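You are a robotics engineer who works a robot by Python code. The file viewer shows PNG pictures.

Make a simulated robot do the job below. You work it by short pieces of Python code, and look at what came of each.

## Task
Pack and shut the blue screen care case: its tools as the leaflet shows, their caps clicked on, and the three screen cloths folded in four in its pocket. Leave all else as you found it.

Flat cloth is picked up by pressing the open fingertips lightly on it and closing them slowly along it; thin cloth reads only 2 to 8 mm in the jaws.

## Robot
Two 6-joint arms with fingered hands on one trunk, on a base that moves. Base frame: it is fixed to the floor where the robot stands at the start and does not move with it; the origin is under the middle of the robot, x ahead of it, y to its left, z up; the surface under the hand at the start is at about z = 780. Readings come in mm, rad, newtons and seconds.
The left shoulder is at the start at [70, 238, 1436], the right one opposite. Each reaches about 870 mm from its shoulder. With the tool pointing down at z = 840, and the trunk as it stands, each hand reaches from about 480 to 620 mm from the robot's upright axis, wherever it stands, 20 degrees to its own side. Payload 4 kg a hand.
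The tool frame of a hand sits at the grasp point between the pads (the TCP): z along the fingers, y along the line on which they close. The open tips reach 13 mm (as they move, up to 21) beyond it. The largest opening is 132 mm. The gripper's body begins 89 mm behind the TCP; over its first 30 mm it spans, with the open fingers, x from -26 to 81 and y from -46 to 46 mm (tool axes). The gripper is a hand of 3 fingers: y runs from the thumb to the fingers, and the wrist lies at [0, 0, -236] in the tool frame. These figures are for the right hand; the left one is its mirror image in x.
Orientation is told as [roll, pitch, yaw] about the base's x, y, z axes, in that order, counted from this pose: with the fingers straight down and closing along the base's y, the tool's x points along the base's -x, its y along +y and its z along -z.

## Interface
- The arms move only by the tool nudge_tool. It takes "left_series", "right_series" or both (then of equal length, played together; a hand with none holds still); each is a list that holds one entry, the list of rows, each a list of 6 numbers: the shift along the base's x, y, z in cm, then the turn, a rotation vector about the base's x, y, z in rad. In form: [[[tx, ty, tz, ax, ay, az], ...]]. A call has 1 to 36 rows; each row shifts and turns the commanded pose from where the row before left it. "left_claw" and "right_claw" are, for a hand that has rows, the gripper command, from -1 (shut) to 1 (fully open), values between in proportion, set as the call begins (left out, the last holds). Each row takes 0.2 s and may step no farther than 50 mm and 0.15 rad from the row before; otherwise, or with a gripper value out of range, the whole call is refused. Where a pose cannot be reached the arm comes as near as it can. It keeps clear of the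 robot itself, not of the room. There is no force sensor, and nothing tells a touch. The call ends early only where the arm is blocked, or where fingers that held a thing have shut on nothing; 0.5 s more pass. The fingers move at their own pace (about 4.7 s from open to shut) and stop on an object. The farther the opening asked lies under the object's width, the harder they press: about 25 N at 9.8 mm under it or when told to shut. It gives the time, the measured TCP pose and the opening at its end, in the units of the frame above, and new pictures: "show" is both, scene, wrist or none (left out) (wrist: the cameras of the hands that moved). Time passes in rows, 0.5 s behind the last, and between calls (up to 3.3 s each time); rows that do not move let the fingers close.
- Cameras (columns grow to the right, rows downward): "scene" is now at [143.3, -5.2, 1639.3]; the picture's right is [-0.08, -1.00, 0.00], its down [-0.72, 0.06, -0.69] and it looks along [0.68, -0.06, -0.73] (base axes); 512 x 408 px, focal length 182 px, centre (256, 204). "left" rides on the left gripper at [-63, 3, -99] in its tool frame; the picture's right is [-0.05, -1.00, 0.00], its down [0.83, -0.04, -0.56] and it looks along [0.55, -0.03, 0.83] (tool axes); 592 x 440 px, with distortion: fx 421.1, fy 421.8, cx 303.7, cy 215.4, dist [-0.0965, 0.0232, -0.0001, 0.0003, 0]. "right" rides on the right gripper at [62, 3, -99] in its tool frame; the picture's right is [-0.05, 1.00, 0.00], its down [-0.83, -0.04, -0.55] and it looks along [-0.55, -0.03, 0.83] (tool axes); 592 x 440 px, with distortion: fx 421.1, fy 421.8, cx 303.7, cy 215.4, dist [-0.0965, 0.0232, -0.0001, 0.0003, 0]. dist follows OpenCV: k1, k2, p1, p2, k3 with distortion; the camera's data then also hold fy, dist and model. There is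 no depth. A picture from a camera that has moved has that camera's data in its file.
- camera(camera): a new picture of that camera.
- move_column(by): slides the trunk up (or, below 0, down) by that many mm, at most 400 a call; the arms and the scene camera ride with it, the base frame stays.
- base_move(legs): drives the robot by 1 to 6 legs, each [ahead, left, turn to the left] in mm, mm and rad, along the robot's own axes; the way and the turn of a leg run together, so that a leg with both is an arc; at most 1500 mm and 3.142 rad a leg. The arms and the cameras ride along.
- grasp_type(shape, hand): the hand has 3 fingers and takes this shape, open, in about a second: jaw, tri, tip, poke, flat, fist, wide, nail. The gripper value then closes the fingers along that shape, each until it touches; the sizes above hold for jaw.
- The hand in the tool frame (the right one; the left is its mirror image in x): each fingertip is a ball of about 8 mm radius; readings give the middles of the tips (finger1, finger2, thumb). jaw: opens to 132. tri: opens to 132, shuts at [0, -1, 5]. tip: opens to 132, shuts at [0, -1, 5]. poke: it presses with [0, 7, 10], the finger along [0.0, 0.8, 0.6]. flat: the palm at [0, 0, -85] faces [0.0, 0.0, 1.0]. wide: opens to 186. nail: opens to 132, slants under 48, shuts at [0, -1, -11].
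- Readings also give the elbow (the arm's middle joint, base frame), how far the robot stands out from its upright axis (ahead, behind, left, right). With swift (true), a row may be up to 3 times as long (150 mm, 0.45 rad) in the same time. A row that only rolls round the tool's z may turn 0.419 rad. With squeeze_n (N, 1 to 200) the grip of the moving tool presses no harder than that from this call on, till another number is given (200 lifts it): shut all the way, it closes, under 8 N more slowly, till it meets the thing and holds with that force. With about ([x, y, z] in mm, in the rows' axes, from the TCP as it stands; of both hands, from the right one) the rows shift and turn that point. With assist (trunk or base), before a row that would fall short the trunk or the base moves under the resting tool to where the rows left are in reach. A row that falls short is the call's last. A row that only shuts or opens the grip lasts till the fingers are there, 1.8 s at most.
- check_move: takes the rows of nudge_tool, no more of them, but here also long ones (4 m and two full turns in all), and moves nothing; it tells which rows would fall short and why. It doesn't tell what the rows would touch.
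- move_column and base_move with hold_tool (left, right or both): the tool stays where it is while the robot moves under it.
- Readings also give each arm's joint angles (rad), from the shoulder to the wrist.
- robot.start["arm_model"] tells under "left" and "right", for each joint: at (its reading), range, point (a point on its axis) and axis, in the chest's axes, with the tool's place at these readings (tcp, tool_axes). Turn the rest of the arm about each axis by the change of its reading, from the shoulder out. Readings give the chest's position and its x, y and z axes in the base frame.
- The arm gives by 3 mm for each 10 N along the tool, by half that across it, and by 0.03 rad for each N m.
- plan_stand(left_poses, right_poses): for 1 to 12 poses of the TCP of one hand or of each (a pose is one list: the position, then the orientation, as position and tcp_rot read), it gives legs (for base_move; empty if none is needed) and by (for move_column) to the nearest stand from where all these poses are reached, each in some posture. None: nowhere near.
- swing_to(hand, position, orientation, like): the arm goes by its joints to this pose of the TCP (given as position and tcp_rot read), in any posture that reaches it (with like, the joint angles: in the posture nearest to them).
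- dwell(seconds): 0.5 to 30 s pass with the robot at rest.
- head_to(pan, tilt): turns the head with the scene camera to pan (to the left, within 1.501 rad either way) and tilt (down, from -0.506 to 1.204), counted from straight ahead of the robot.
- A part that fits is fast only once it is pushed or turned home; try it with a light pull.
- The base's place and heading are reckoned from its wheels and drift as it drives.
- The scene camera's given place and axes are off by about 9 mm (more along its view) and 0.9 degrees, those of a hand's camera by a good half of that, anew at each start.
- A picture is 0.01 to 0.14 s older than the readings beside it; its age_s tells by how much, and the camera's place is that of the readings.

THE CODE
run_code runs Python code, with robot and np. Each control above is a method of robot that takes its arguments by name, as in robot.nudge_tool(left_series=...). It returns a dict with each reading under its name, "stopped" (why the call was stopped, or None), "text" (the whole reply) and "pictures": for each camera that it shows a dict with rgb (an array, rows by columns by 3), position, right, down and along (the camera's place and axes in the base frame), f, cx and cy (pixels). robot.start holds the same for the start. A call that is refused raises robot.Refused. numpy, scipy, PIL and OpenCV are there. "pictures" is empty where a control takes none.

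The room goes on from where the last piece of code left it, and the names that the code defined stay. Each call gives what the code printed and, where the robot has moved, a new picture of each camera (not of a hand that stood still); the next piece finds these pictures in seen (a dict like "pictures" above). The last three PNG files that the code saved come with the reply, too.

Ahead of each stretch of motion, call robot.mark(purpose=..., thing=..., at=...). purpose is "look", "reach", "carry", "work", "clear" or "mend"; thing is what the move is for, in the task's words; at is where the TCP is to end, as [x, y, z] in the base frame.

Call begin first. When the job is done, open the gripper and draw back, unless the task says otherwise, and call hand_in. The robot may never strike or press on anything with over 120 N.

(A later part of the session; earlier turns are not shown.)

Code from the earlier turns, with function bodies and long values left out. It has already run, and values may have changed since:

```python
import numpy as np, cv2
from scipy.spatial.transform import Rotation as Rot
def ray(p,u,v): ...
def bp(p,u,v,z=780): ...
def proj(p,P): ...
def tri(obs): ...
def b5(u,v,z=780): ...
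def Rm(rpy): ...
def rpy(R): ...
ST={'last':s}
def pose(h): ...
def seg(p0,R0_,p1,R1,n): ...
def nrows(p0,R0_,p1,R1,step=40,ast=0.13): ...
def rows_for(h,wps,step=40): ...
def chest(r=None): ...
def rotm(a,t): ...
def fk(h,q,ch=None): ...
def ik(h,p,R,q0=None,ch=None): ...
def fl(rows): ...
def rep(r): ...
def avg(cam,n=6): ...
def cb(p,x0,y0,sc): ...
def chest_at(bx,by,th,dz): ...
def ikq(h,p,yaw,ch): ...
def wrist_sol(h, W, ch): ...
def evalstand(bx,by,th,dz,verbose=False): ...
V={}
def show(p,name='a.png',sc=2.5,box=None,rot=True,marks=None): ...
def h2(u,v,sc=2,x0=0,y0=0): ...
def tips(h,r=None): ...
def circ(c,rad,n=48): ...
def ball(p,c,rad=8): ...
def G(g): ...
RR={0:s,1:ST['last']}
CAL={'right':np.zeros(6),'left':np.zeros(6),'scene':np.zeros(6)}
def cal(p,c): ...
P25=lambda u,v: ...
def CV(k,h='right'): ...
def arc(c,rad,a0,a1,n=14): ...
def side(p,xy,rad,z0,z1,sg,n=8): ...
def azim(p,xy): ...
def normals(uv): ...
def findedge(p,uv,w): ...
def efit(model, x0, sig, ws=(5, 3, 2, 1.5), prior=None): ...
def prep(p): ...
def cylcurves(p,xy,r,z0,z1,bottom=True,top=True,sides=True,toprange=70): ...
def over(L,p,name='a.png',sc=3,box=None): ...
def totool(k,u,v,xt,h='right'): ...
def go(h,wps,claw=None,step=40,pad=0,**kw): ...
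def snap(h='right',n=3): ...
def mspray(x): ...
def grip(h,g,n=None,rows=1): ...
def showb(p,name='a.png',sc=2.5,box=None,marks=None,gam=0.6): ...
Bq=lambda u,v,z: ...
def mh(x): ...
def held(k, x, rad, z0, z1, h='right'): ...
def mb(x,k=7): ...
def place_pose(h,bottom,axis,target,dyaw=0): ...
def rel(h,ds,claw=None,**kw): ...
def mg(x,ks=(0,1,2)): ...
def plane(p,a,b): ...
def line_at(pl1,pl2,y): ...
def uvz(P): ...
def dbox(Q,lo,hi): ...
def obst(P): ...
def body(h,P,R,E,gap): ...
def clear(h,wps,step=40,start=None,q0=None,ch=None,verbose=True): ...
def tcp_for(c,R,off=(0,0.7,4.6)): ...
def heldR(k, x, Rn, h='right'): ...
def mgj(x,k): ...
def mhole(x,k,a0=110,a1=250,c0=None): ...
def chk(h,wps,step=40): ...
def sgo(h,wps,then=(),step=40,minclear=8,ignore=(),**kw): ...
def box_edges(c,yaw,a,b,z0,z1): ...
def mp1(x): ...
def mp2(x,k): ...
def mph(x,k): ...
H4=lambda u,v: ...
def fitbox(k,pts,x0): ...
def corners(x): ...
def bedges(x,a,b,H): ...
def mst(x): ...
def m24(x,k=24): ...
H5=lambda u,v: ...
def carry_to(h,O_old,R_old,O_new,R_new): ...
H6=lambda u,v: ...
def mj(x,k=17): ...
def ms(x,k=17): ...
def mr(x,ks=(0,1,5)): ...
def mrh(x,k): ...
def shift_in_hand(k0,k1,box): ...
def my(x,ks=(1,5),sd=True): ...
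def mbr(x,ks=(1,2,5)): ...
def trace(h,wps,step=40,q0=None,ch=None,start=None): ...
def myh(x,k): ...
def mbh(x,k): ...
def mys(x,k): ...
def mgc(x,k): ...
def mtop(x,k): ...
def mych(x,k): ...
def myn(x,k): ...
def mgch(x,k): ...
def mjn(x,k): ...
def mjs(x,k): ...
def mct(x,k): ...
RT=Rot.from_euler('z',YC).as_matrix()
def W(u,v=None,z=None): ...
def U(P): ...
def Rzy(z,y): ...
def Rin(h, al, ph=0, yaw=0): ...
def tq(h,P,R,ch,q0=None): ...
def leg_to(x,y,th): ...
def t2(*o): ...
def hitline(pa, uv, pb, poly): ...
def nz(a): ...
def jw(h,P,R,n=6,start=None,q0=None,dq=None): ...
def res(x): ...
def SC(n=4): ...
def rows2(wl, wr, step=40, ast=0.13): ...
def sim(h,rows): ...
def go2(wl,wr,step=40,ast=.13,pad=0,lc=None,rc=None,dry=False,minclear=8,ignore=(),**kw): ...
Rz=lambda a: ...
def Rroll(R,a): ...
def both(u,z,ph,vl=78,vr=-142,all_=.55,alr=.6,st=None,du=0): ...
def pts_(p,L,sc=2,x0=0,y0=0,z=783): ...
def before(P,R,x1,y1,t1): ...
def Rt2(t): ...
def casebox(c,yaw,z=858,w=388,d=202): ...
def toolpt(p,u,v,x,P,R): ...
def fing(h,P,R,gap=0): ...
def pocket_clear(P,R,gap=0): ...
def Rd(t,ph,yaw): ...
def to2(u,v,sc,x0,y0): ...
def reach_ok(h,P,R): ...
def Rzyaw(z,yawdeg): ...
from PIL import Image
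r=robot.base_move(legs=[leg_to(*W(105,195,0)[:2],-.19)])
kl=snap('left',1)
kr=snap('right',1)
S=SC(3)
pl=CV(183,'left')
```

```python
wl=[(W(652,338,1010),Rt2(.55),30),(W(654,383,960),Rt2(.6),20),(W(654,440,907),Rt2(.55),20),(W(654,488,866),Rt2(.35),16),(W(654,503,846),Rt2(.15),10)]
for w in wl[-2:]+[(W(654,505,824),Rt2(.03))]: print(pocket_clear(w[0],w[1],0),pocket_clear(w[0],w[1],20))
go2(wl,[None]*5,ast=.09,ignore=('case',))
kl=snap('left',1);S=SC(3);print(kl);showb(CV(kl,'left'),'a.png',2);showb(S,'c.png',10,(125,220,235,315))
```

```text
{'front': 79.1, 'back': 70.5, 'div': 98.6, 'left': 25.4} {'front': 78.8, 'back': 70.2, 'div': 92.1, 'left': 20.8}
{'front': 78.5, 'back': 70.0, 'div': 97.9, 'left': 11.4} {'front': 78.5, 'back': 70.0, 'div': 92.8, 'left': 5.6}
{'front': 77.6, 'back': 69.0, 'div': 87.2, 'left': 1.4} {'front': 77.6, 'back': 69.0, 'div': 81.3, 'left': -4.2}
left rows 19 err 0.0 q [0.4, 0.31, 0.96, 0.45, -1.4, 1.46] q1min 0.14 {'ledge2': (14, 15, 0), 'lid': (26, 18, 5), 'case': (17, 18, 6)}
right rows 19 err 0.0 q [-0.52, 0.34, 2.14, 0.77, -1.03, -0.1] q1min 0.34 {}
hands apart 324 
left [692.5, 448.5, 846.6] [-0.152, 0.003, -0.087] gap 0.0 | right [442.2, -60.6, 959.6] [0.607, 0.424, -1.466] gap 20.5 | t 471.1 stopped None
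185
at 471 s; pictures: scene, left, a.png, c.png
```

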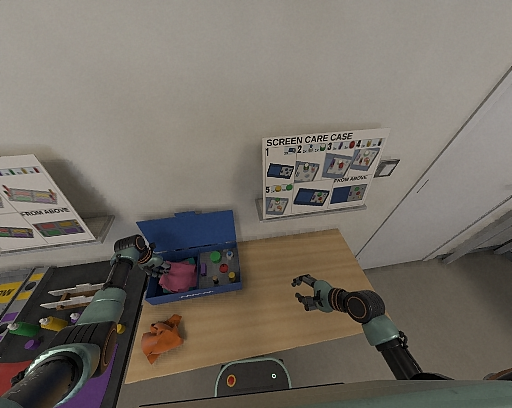

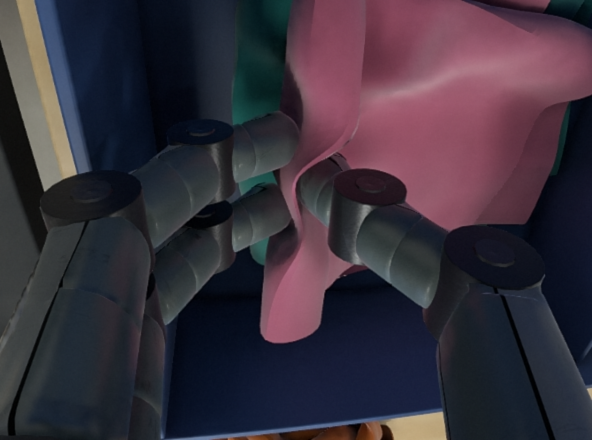

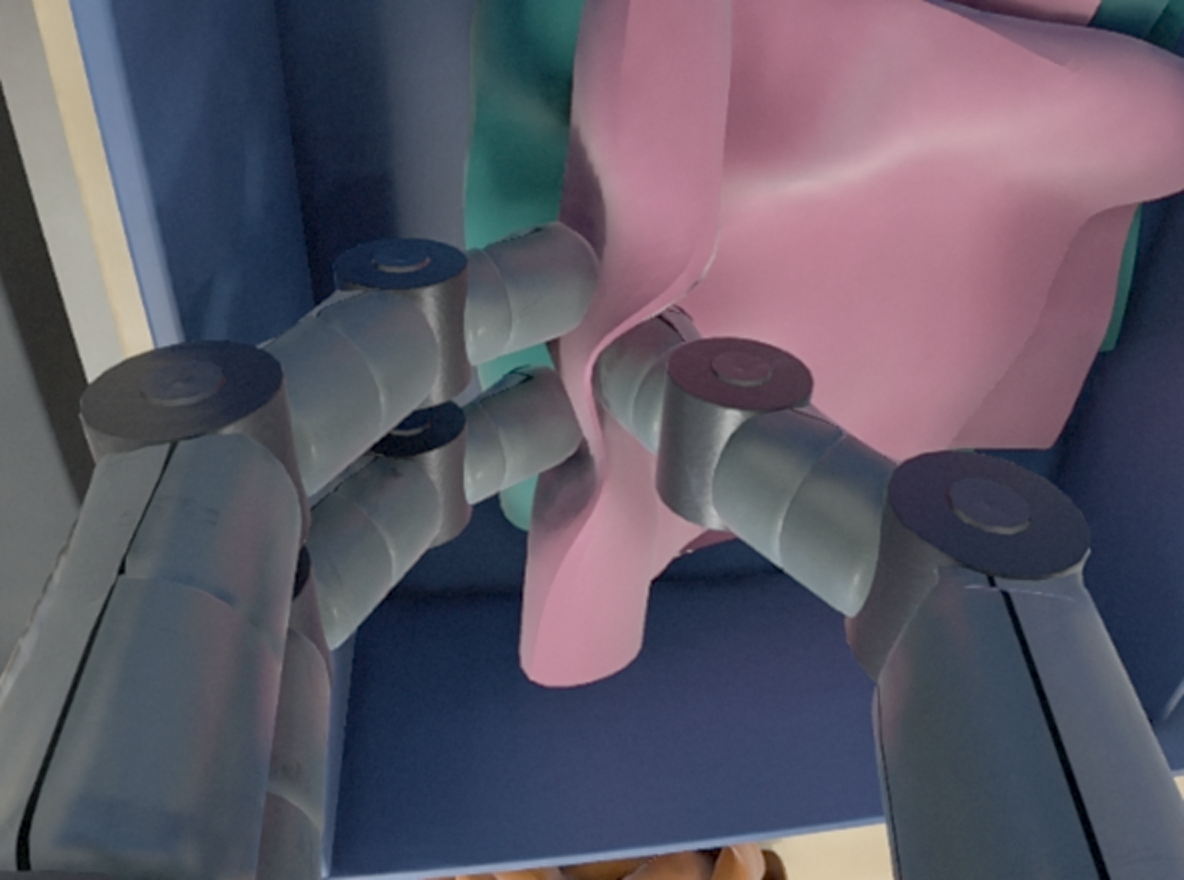

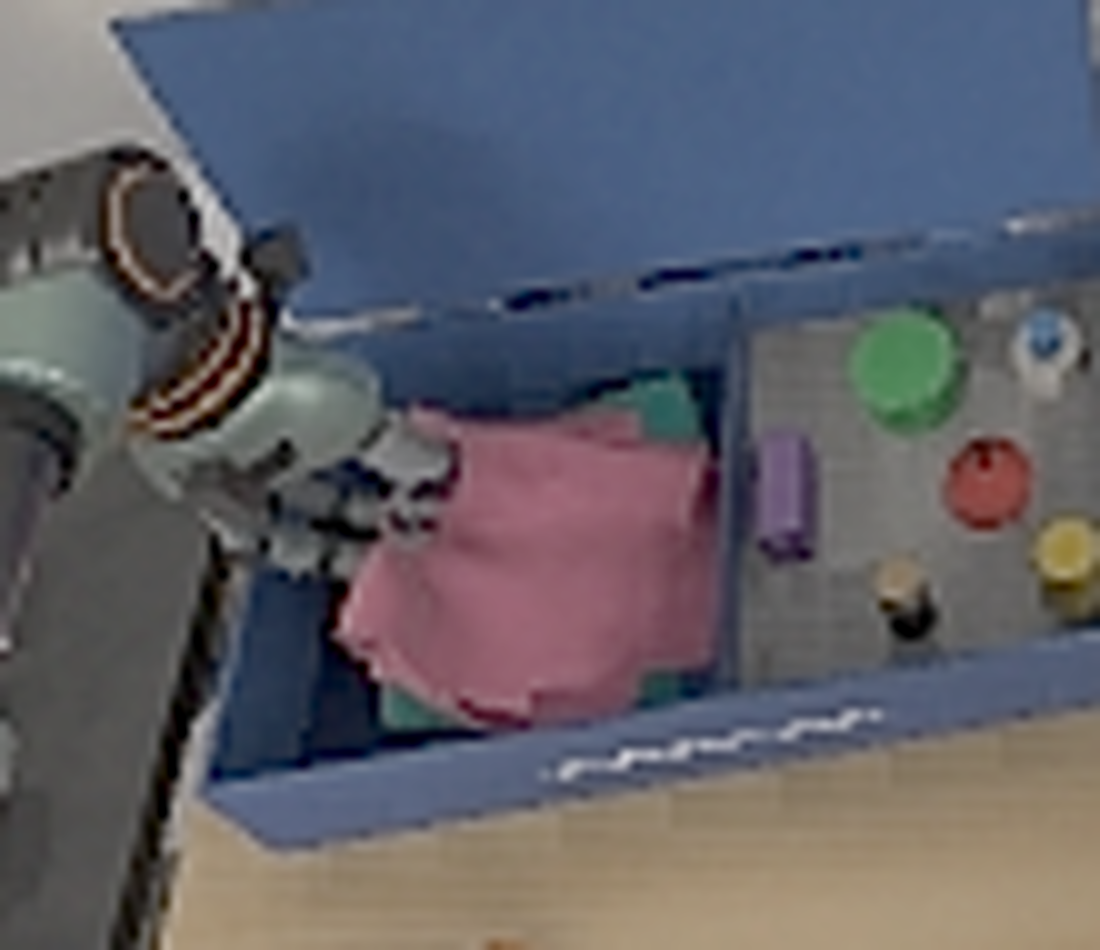

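```python
pl=cal(avg('left',4),CAL['left']);S=SC(6)
for z in (797,805):
  pts_(S,dict(lowFar=(635,412),upFar=(712,450),Rbot=(712,665),Rtop=(635,705),low1=(500,725),low2=(465,710)),10,125,220,z)
print(t2((pl,1055,447),(S,*to2(712,665,10,125,220))))
showb(pl,'a.png',6,(300,190,470,320),gam=.5);showb(S,'c.png',22,(152,252,204,298))
```

```text
lowFar [723. 419.]; upFar [696. 381.]; Rbot [592. 376.]; Rtop [580. 409.]; low1 [582. 466.]; low2 [592. 482.]; 
lowFar [719. 417.]; upFar [692. 379.]; Rbot [588. 374.]; Rtop [577. 406.]; low1 [579. 464.]; low2 [588. 479.]; 
(array([595.4, 375.8, 791.9]), [2.2, 2.2])
at 471 s; pictures: a.png, c.png
```

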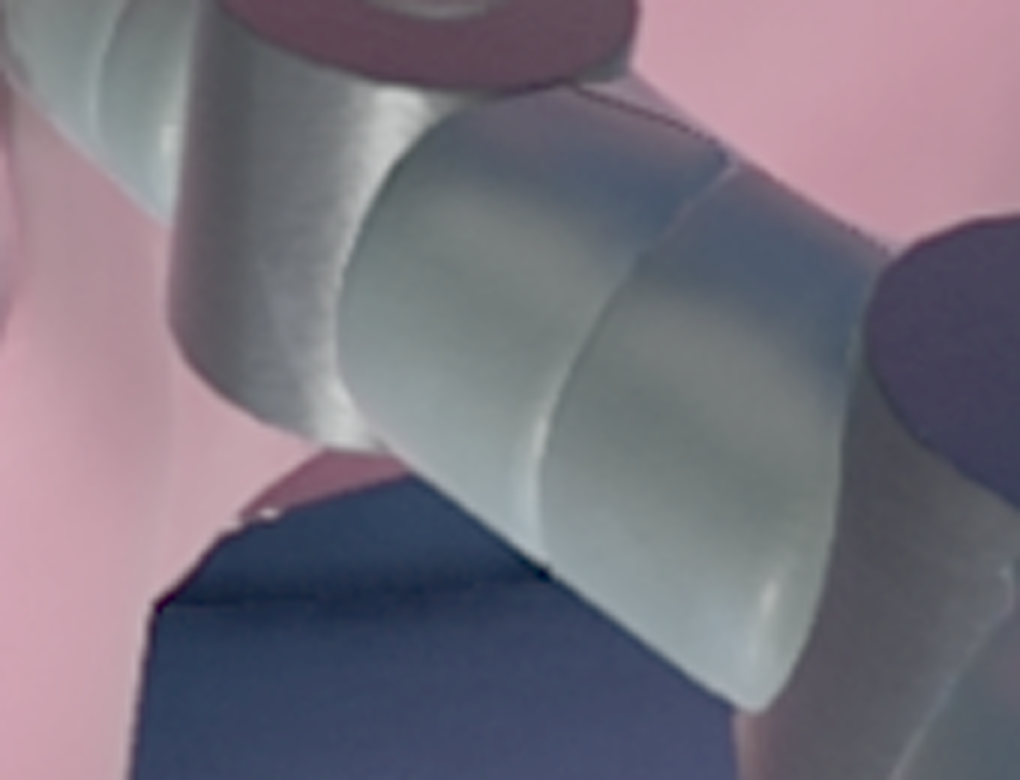

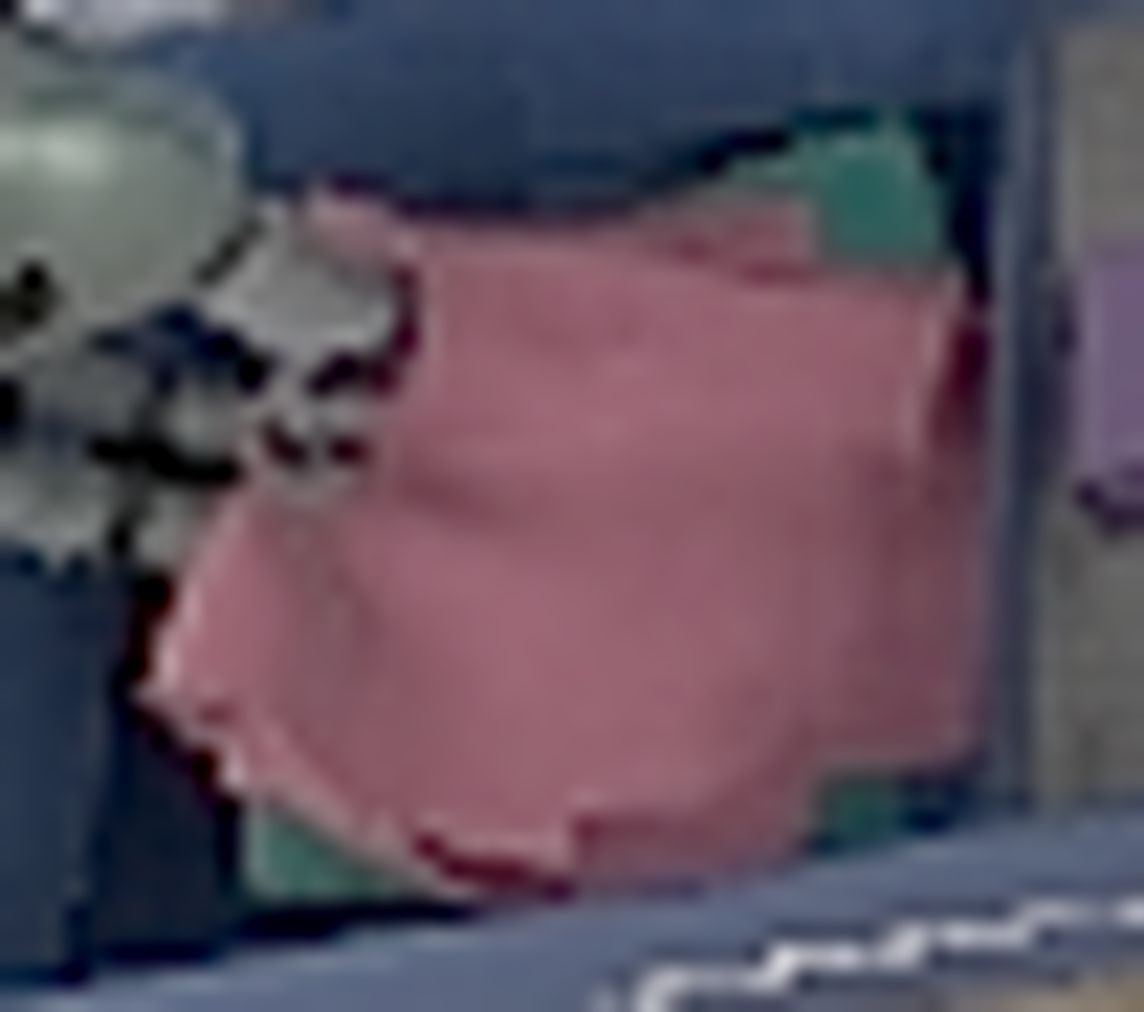

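```python
robot.mark(purpose='work',thing='pink screen cloth: draw its halves even in the pocket',at=W(654,520,812).tolist())
wl=[(W(654,508,828),Rt2(-.05),8),(W(654,514,816),Rt2(-.2),6),(W(654,523,812),Rt2(-.33),5)]
for w in wl: print(pocket_clear(w[0],w[1],0))
go2(wl,[None]*3,ast=.07,ignore=('case',),dry=True)
```

```text
{'front': 78.2, 'back': 69.5, 'div': 87.2, 'left': 4.9}
{'front': 77.6, 'back': 69.0, 'div': 86.4, 'left': 2.0}
{'front': 77.6, 'back': 69.0, 'div': 87.8, 'left': -0.8}
left rows 8 err 0.0 q [0.44, 0.13, 0.8, -0.22, -1.27, 1.69] q1min 0.13 {'lid': (22, 7, 5), 'case': (-29, 7, 8)}
right rows 8 err 0.0 q [-0.53, 0.34, 2.14, 0.77, -1.03, -0.1] q1min 0.34 {}
hands apart 382
at 471 s; pictures: scene
```

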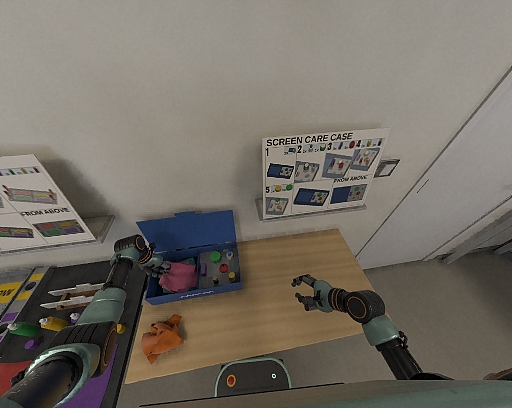

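```python
robot.mark(purpose='mend',thing='pink screen cloth: lift it out to fold it afresh',at=W(540,300,1035).tolist())
wl=[(W(654,485,900),Rt2(.3),20),(W(645,440,1005),Rt2(.5),25),(W(540,300,1040),RT@Rz(.15)@RT.T@Rt2(.6),35)]
go2(wl,[None]*3,ast=.1,ignore=('case',))
kl=snap('left',1);S=SC(8);print(kl);showb(S,'c.png',16,(140,245,215,305))
```

```text
left rows 14 err 0.0 q [-0.01, 0.21, 2.05, 0.81, -1.75, 2.12] q1min 0.21 {'ledge2': (28, 2, 0), 'lid': (27, 0, 5)}
right rows 14 err 0.0 q [-0.53, 0.34, 2.14, 0.77, -1.03, -0.1] q1min 0.34 {}
hands apart 308 
left [562.5, 256.0, 1039.7] [-0.599, 0.003, 0.072] gap 0.0 | right [442.1, -60.8, 959.6] [0.609, 0.424, -1.466] gap 20.5 | t 474.5 stopped None
186
at 476 s; pictures: scene, left, c.png
```

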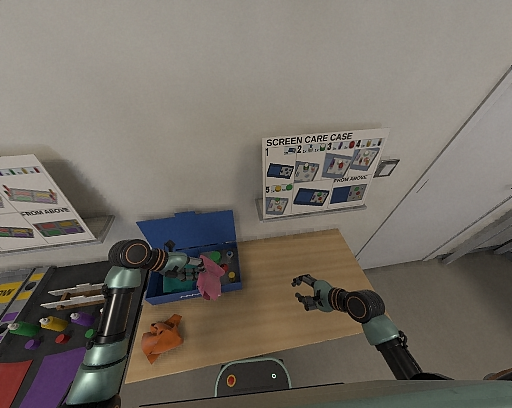

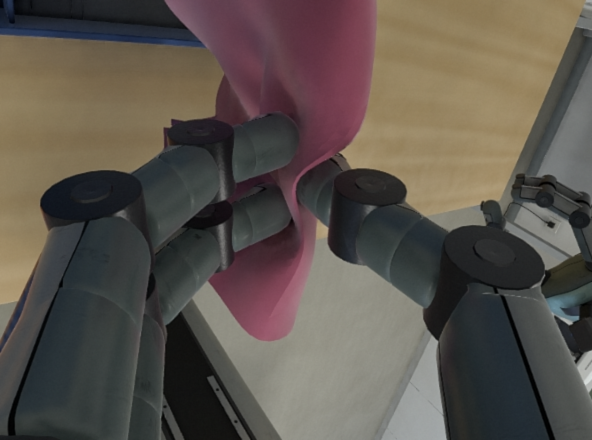

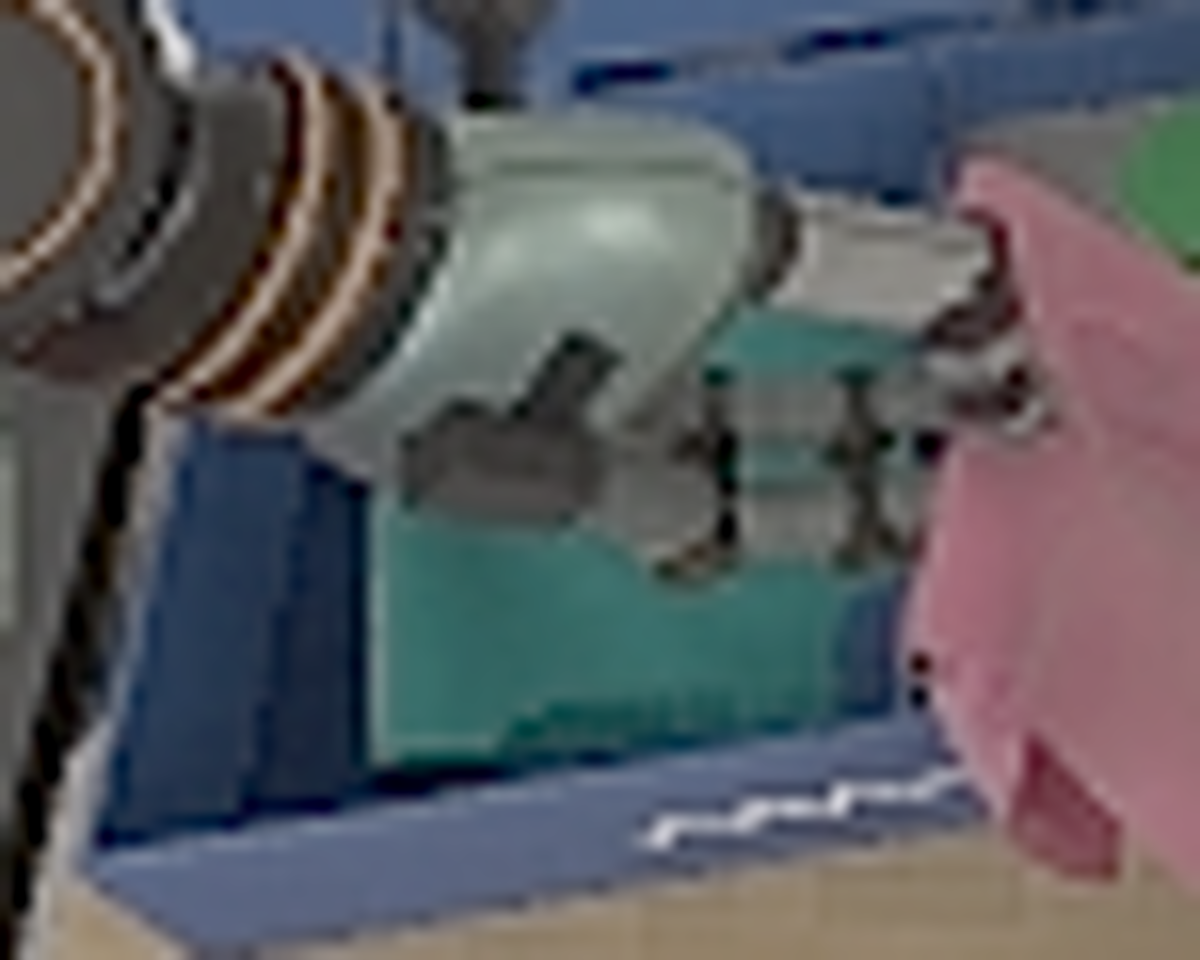

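```python
L=[k for k in sorted(V) if 110<=k<=146 and V[k].get('hand')=='left']
print([(k,U(RR[k]['left_position'] if 'left_position' in RR[k] else V[k]['position']).round().tolist()) for k in L])
ims=[Image.fromarray((255*(V[k]['rgb']/255.)**.6).astype(np.uint8)).resize((296,220)) for k in L[-20:]]
Mo=Image.new('RGB',(296*5,220*4))
for i,im in enumerate(ims): Mo.paste(im,((i%5)*296,(i//5)*220))
Mo.save('a.png');print(L[-20:])
```

```text
[(111, [492.0, 82.0, 806.0]), (113, [424.0, 119.0, 850.0]), (115, [521.0, -21.0, 880.0]), (116, [522.0, -21.0, 796.0]), (117, [523.0, -22.0, 796.0]), (119, [523.0, -21.0, 962.0]), (121, [522.0, 1.0, 812.0]), (123, [558.0, 307.0, 1005.0]), (125, [656.0, 485.0, 855.0]), (126, [651.0, 506.0, 885.0]), (127, [593.0, 444.0, 849.0]), (128, [587.0, 441.0, 800.0]), (129, [579.0, 423.0, 814.0]), (130, [593.0, 394.0, 805.0]), (131, [625.0, 429.0, 914.0]), (132, [344.0, 291.0, 886.0]), (133, [345.0, 245.0, 812.0]), (134, [388.0, 236.0, 810.0]), (135, [388.0, 236.0, 810.0]), (136, [391.0, 244.0, 805.0]), (138, [491.0, 29.0, 1191.0]), (140, [491.0, 29.0, 1191.0]), (142, [491.0, 29.0, 1191.0]), (145, [470.0, 110.0, 1020.0])]
[117, 119, 121, 123, 125, 126, 127, 128, 129, 130, 131, 132, 133, 134, 135, 136, 138, 140, 142, 145]
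at 476 s; pictures: a.png
```

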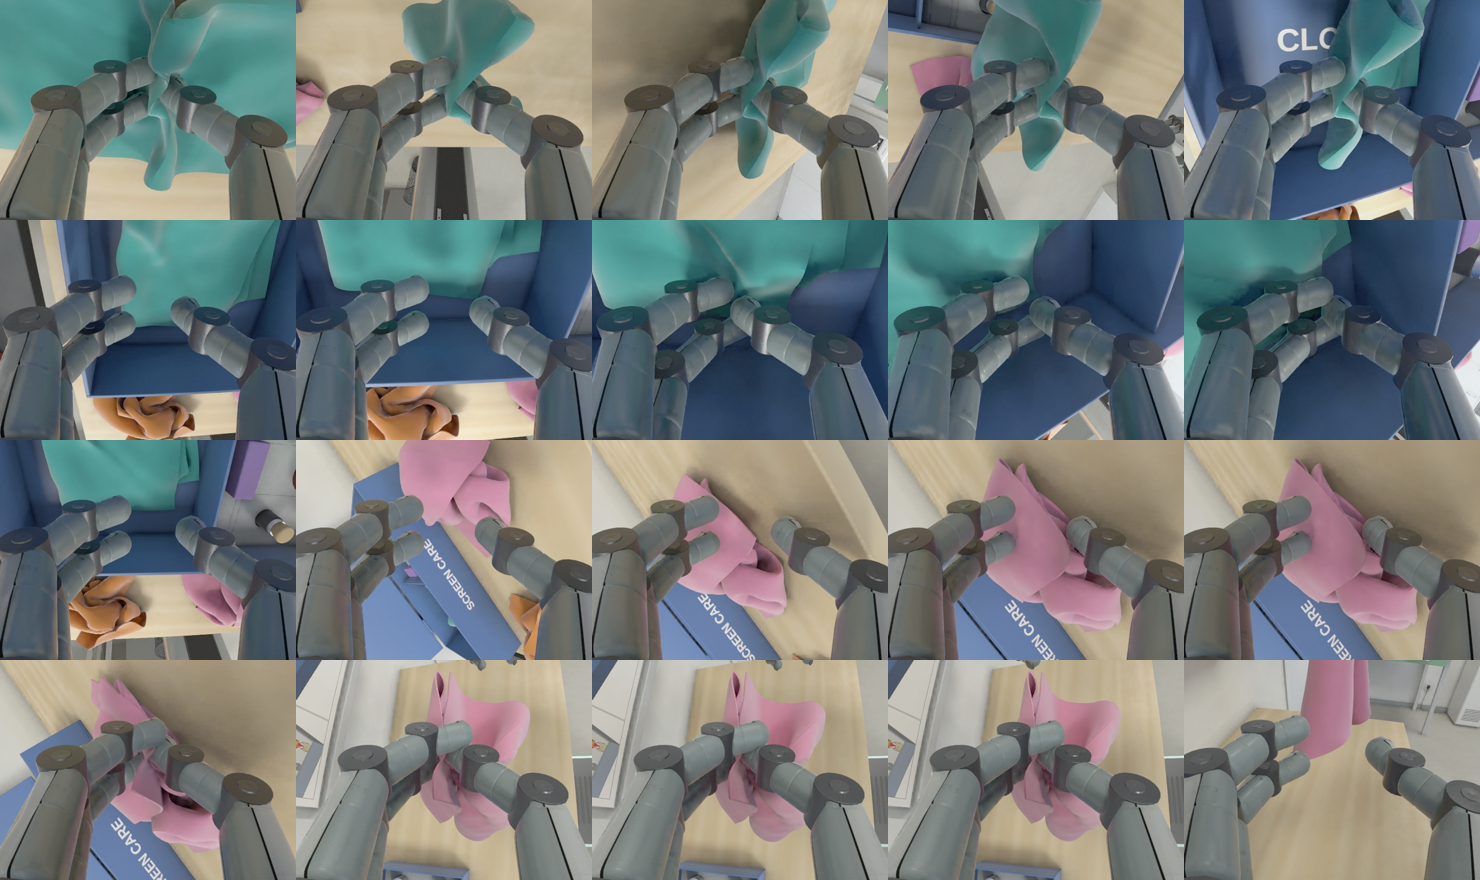

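```python
showb(CV(131,'left'),'a.png',3,(60,0,460,200),gam=.5);showb(CV(126,'left'),'b.png',2,gam=.5)
```

```text
at 476 s; pictures: a.png, b.png
```

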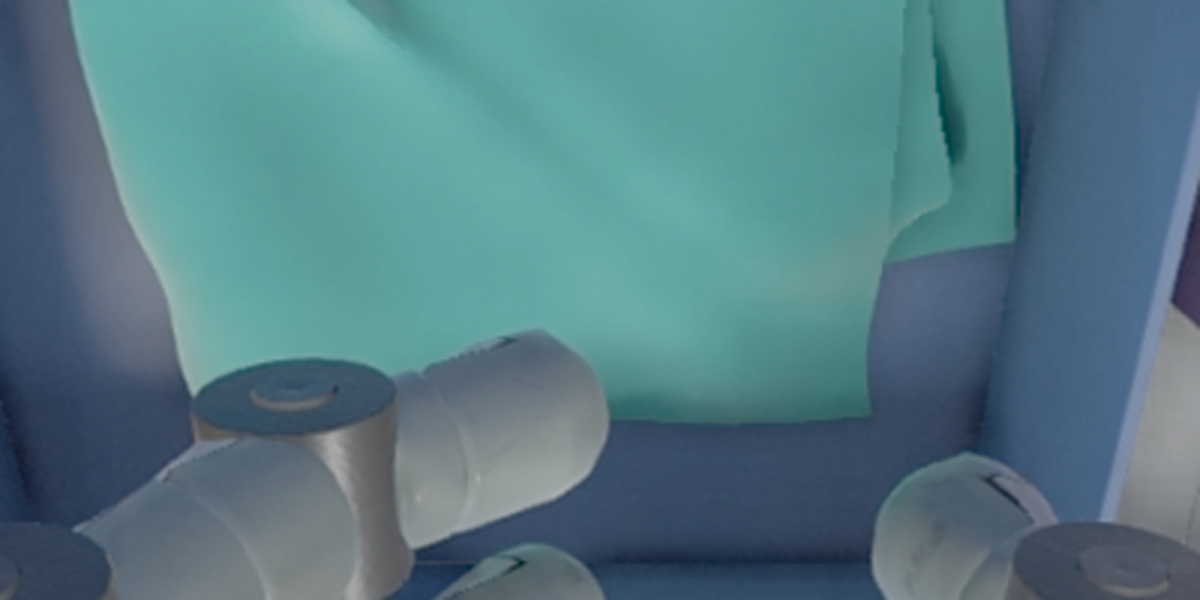

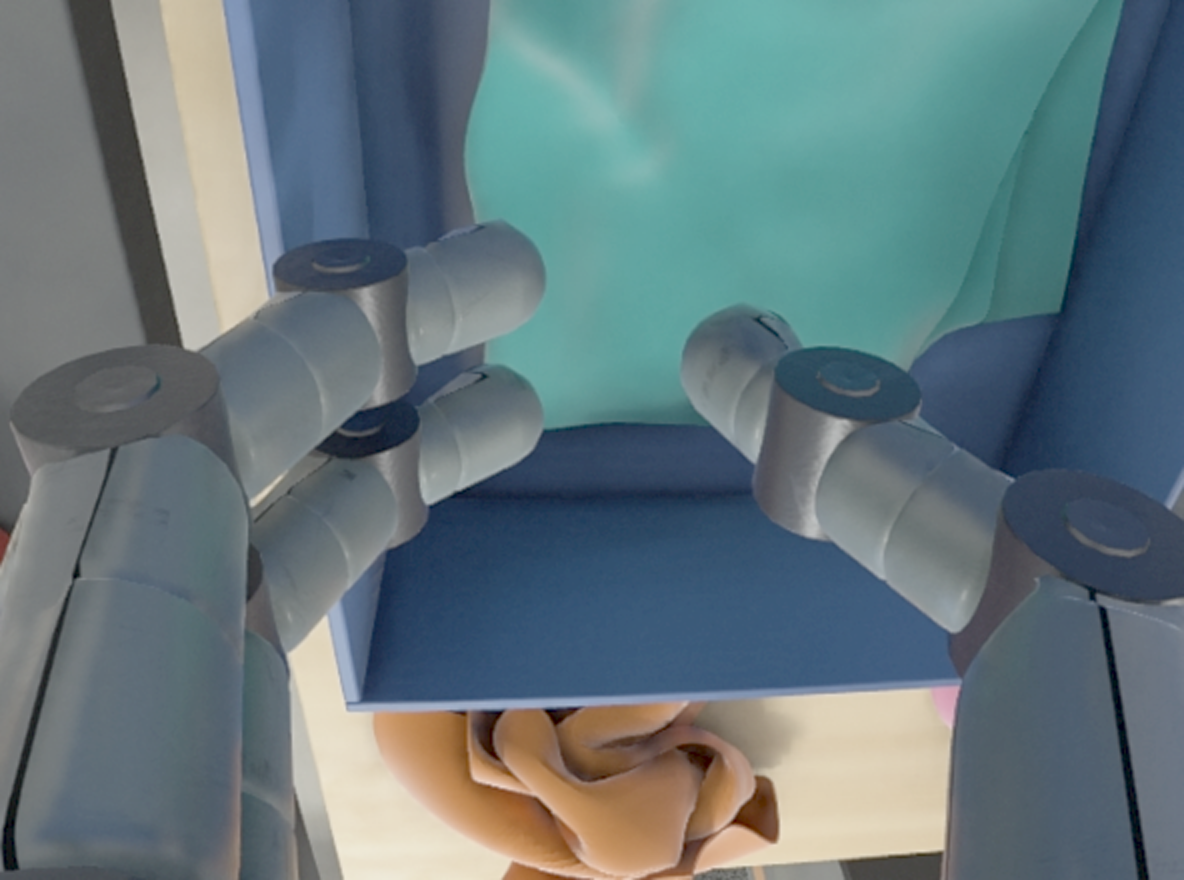

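```python
robot.mark(purpose='mend',thing='pink screen cloth: hand a corner to the right hand',at=W(450,62,1060).tolist())
r=robot.base_move(legs=[leg_to(*W(-55,-50,0)[:2],-.085)]);rep(r);print(ST['last']['robot x, y, heading'],U(pose('left')[0]),U(pose('right')[0]))
Rl=RT@Rz(.85)@RT.T@Rt2(.55)
go2([(W(455,62,1060),Rl)],[(W(380,-75,945),Rin('right',1.45,0,-.55))],dry=True)
```

```text
left [374.6, 69.4, 1039.9] [-0.599, 0.004, 0.169] gap 0.0 | right [285.5, -257.7, 959.6] [0.609, 0.424, -1.368] gap 20.5 | t 478.5 stopped None
[-58.3, -40.4, -0.088] [ 367.8   99.5 1039.9] [ 305.4 -233.8  959.6]
left rows 9 err 0.0 q [0.1, -0.19, 2.0, 0.17, -1.69, 2.46] q1min -0.19 {}
right rows 9 err 0.0 q [-0.21, -0.04, 1.4, 1.62, -1.01, -0.36] q1min -0.04 {}
hands apart 218 left hand would fall short: row 9 (row 9: the arm would meet the robot's body; short by 8.0 mm and 0.052 rad; no clear posture reaches the last pose from here; it does with the base -100.0 mm ahead and 0.0 to the left; it does with the tool turned by [-0.192, -0.175, 0.0] rad about the base axes; with assist the robot looks for a place from which the rows are in reach)
left fingertips at the last pose, as now bent (base frame): [[463.0, 38.0, 1050.0], [445.0, 21.0, 1049.0], [463.0, 20.0, 1058.0]]
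right fingertips at the last pose, as now bent (base frame): [[391.0, -111.0, 956.0], [390.0, -113
at 479 s; pictures: scene, right, left
```

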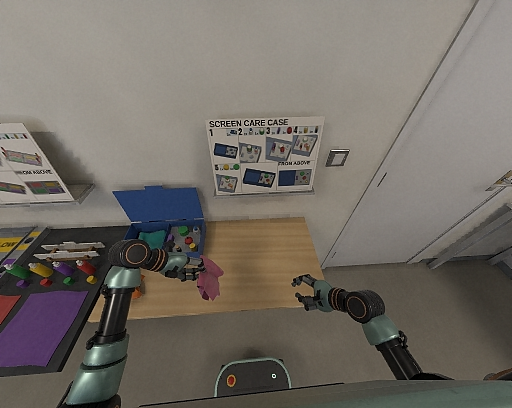

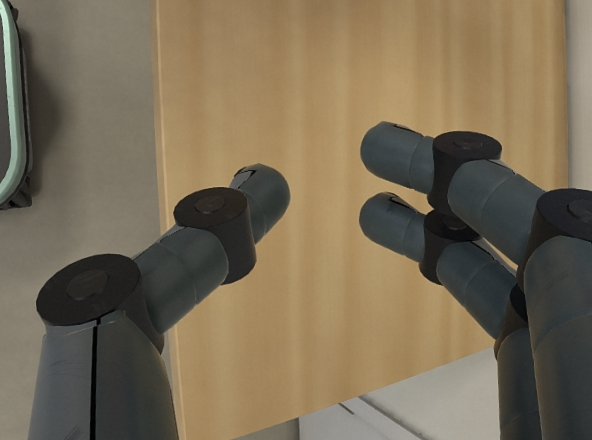

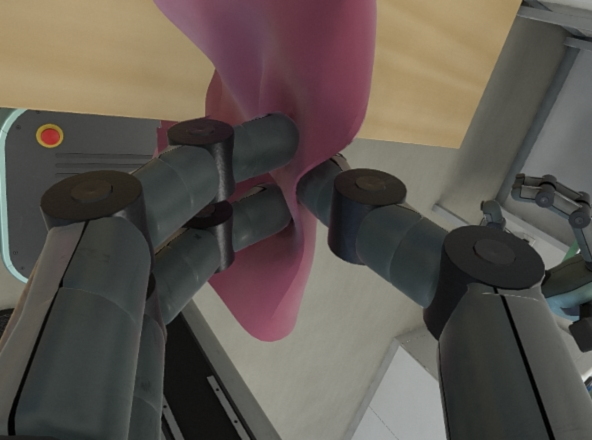

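```python
Rl=Rd(.55,-.18,.85)
go2([(W(455,50,1055),Rl)],[(W(372,-88,945),Rin('right',1.45,0,-.55))],ast=.11,rc=G(26),pad=2)
kl=snap('left',1);kr=snap('right',1);S=SC(2);print(kl,kr);showb(CV(kl,'left'),'a.png',1.5);showb(CV(kr,'right'),'b.png',2);showb(S,'c.png',12,(190,230,270,310))
```

```text
left rows 12 err 0.0 q [0.16, -0.11, 1.91, 0.38, -1.73, 2.6] q1min -0.11 {}
right rows 12 err 0.0 q [-0.23, -0.0, 1.43, 1.66, -1.02, -0.37] q1min -0.0 {}
hands apart 222 
left [457.6, 13.8, 1055.4] [-0.552, 0.176, 0.768] gap 0.0 | right [363.3, -116.9, 944.8] [0.014, 1.454, -2.192] gap 26.2 | t 483.6 stopped None
187 188
at 484 s; pictures: scene, right, left, a.png, b.png, c.png
```

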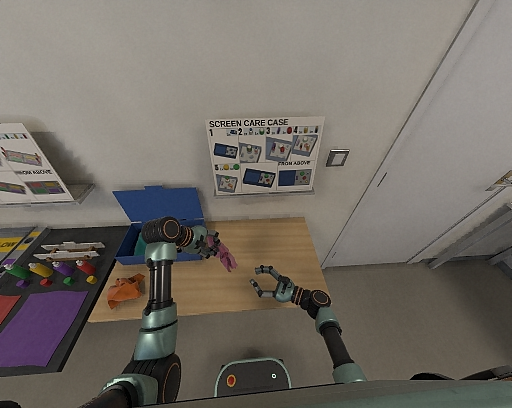

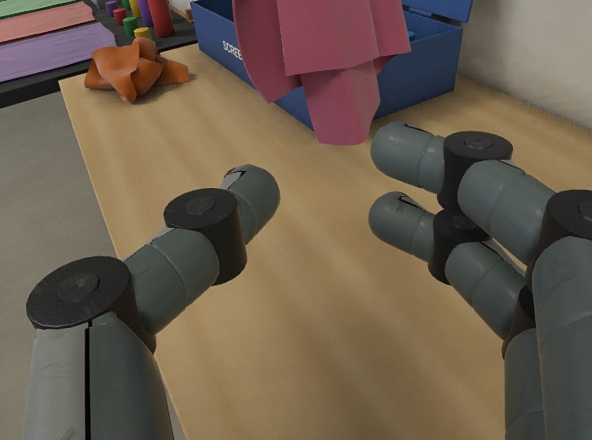

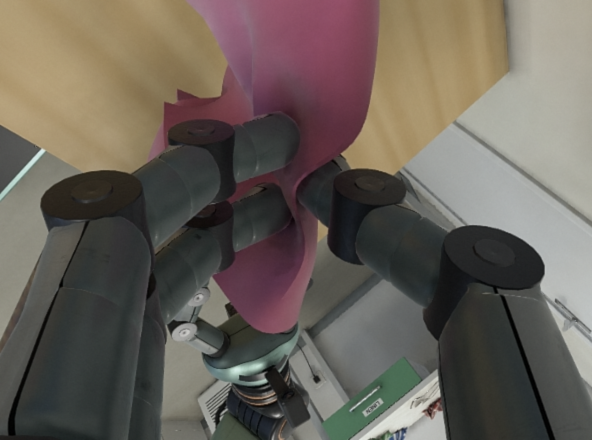

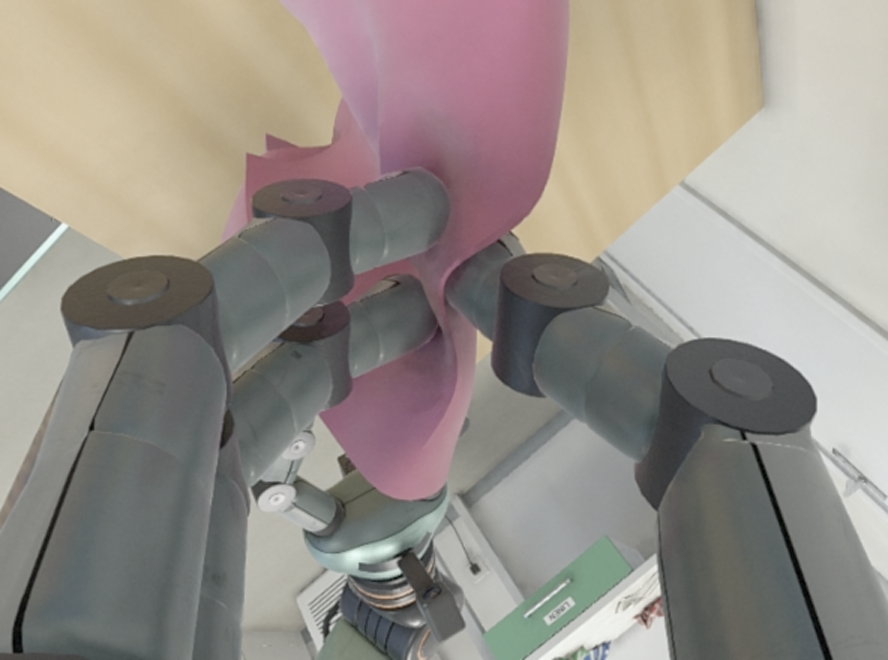

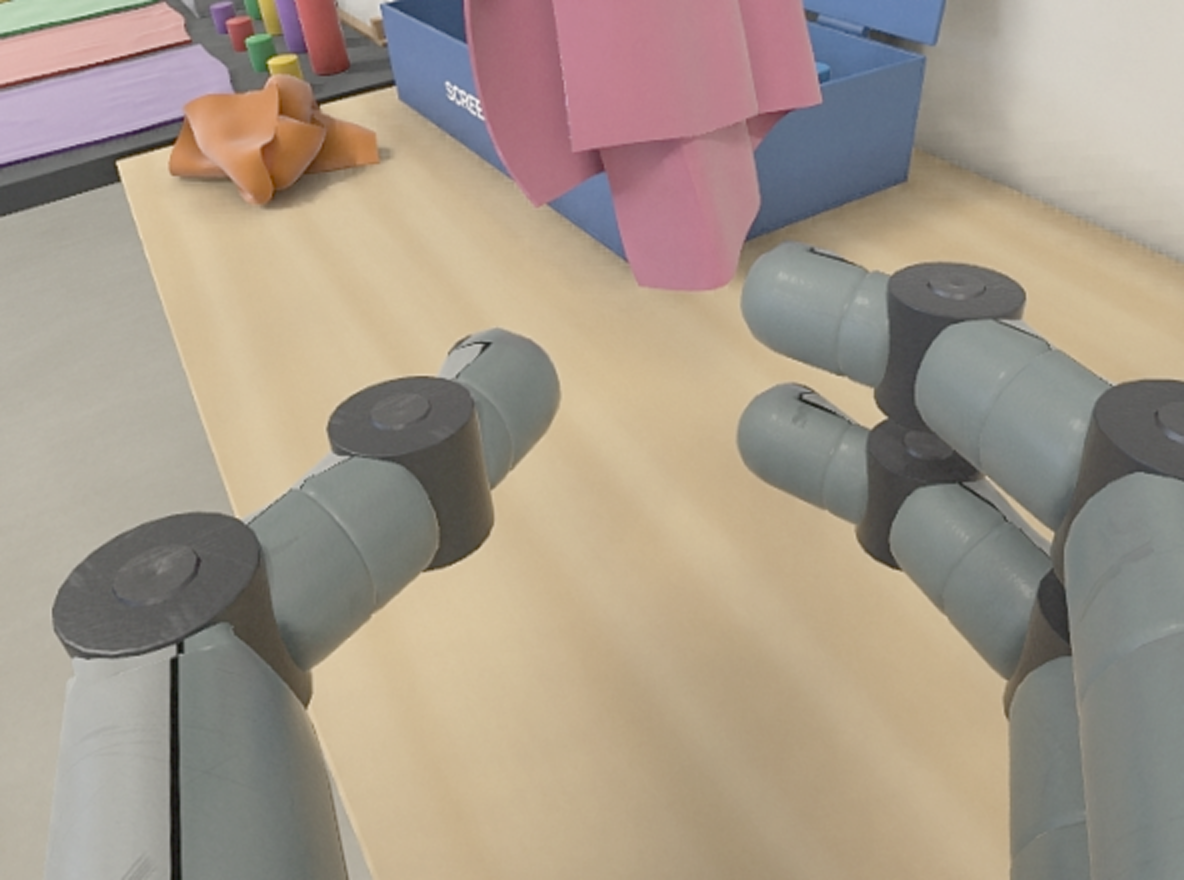

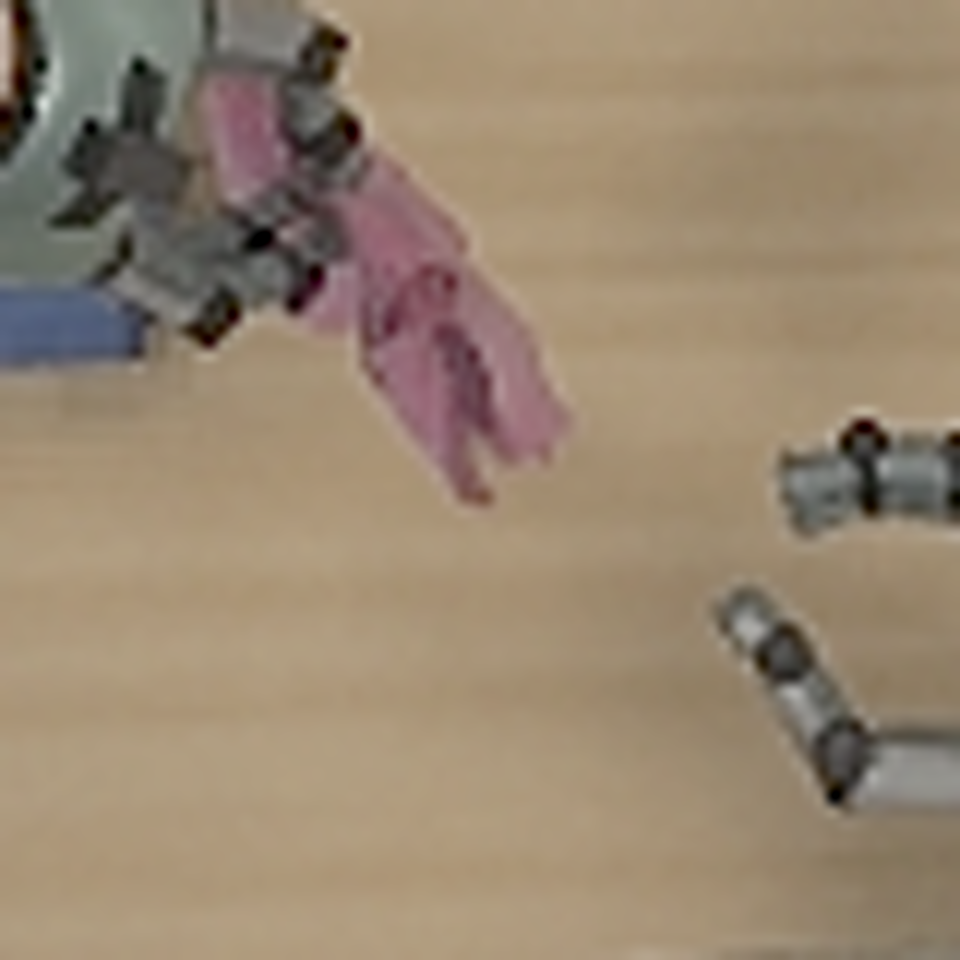

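```python
kl=snap('left',2);kr=snap('right',2);S=SC(4);print(kl,kr)
pl=CV(kl,'left');pr=CV(kr,'right')
showb(pl,'a.png',6,(130,50,270,190),gam=.5);showb(pr,'b.png',5,(210,0,430,160),gam=.5)
for n,a in dict(Rtop=(573,151),Rbot=(637,286),L=(537,207),far=(822,103),Rb2=(735,282)).items():
    print(n,[t2((kr,*a),(kl,*b)) for b in ((355,179),(327,205))],[t2((kr,*a),(S,*to2(*b,12,190,230))) for b in ((545,462),(490,505),(572,420),(468,255))])
```

```text
189 190
Rtop [(array([432.5,  30.9, 928.5]), [5.7, 5.7]), (array([426.6,  29.5, 929.3]), [1.2, 1.2])] [(array([408.5,  -7.1, 946.9]), [3.1, 3.1]), (array([408.6,   9.4, 937.4]), [5.4, 5.4]), (array([411.8, -14.6, 952.4]), [10.4, 10.4]), (array([456. ,  26. , 942.6]), [33.1, 33.1])]
Rbot [(array([432.3,   8.8, 894.8]), [1.4, 1.4]), (array([425.5,   7.6, 896.7]), [3.8, 3.8])] [(array([427.1,  -3.6, 904.6]), [4.1, 4.1]), (array([429.1,  14.5, 890.3]), [4.9, 4.9]), (array([429.8, -11.9, 912.2]), [11.8, 11.8]), (array([481.8,  31.3, 890.6]), [36.7, 36.7])]
L [(array([425. ,  26.9, 917.2]), [12.4, 12.4]), (array([419. ,  25.6, 918. ]), [7.5, 7.5])] [(array([405.5,  -5.4, 937.8]), [9.7, 9.7]), (array([406.1,  12.5, 926.2]), [1.7, 1.7]), (array([408.4, -13.8, 944.7]), [16.9, 16.9]), (array([449.5,  24.7, 935.8]), [41.6, 41.6])]
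far [(array([457.8,   8.6, 932.9]), [28.1, 28.1]), (array([450.8,   7.4, 934.8]), [31.9, 31.9])] [(array([432.4, -22. , 947.4]), [23.9, 23.9]), (array([429.9, -10. , 942.9]), [34.4, 34.4]), (array([438.8, -26.4, 949.1]), [16.0, 16.0]), (array([504.7,  20. , 926.3]), [2.4, 2.4])]
Rb2 [(array([442.9,  -0.9, 893.3]), [12.1, 12.1]), (array([435.4,  -2. , 895.9]), [17.1, 17.1])] [(array([443.5,  -7.2, 895.7]), [7.9, 7.9]), (array([444.6,   8.9, 883.9]), [18.1, 18.1]), (array([447.6, -14. , 901.1]), [0.3, 0.3]), (array([513.6,  35. , 866.4]), [21.9, 21.9])]
at 484 s; pictures: a.png, b.png
```

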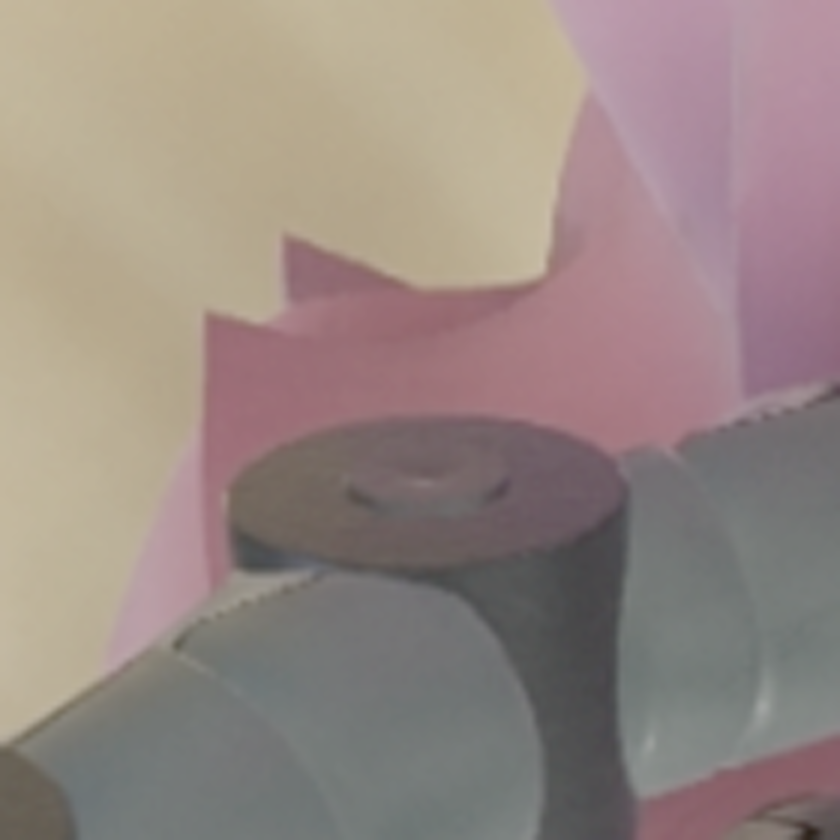

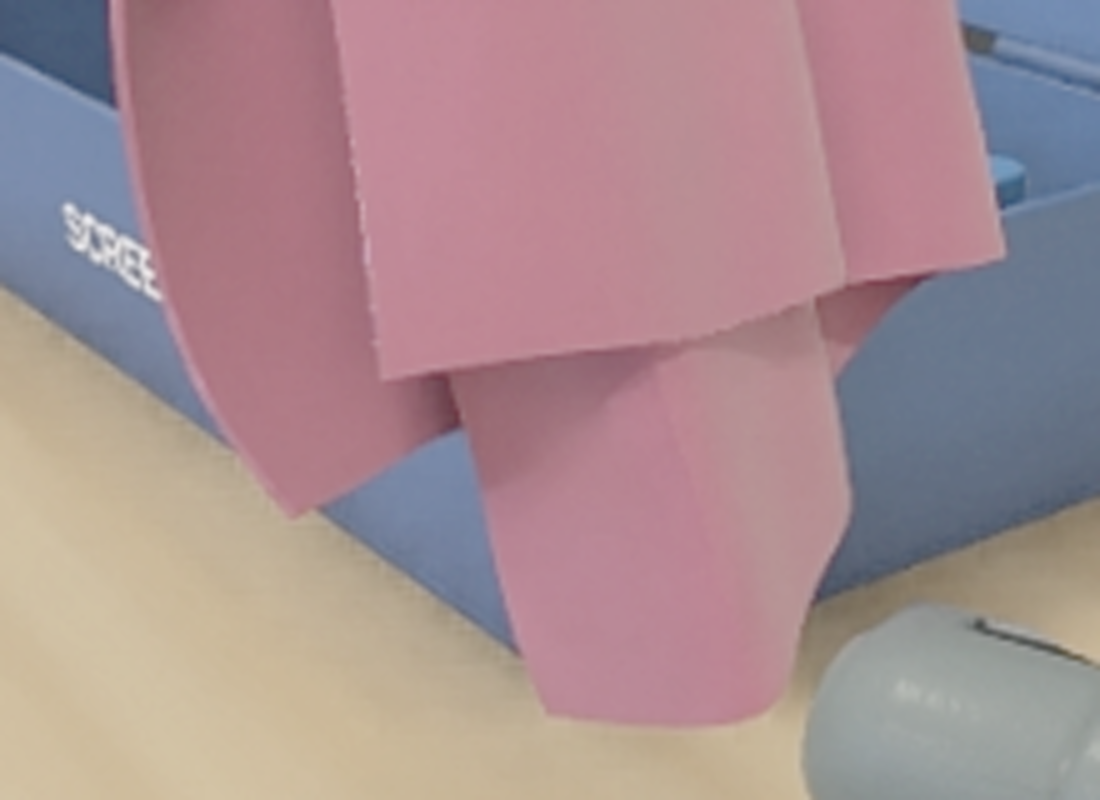

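```python
def Rfar(h,al,ph=0,yaw=0): return Rin(h,al,ph,yaw)@np.diag([-1,-1,1.])
pts_(pr,dict(h1=(570,190),h2=(605,172)),2,0,0,927)
Rr=Rfar('right',1.62,0,-.55);Rl=Rd(.55,-.2,1.03)
q,e=ik('right',W(385,-42,958),Rr,np.array([-.2,0,0,1.4,1.66,-1.0,2.7]));print(q.round(2),e)
p0,R0=pose('right')
wr=[]
for i in range(1,9):
    t=i/8;Rm=Rin('right',1.45+.17*t,0,-.55)@Rot.from_euler('z',np.pi*t*SG).as_matrix() if 'SG' in globals() and False else None
for s in (1,-1):
    print(s,ik('right',p0,R0@Rot.from_euler('z',s*.5).as_matrix())[0].round(2))
```

```text
h1 [415.  13.]; h2 [427.  17.]; 
[-0.1 -0.1  0.   1.2  1.8 -1.1  2.6] 4.415065215975534e-12
1 [-0.2 -0.   0.   1.4  1.7 -1.   0.1]
-1 [-0.2 -0.   0.   1.4  1.7 -1.  -0.9]
at 484 s; pictures: none, as the robot has not moved
```

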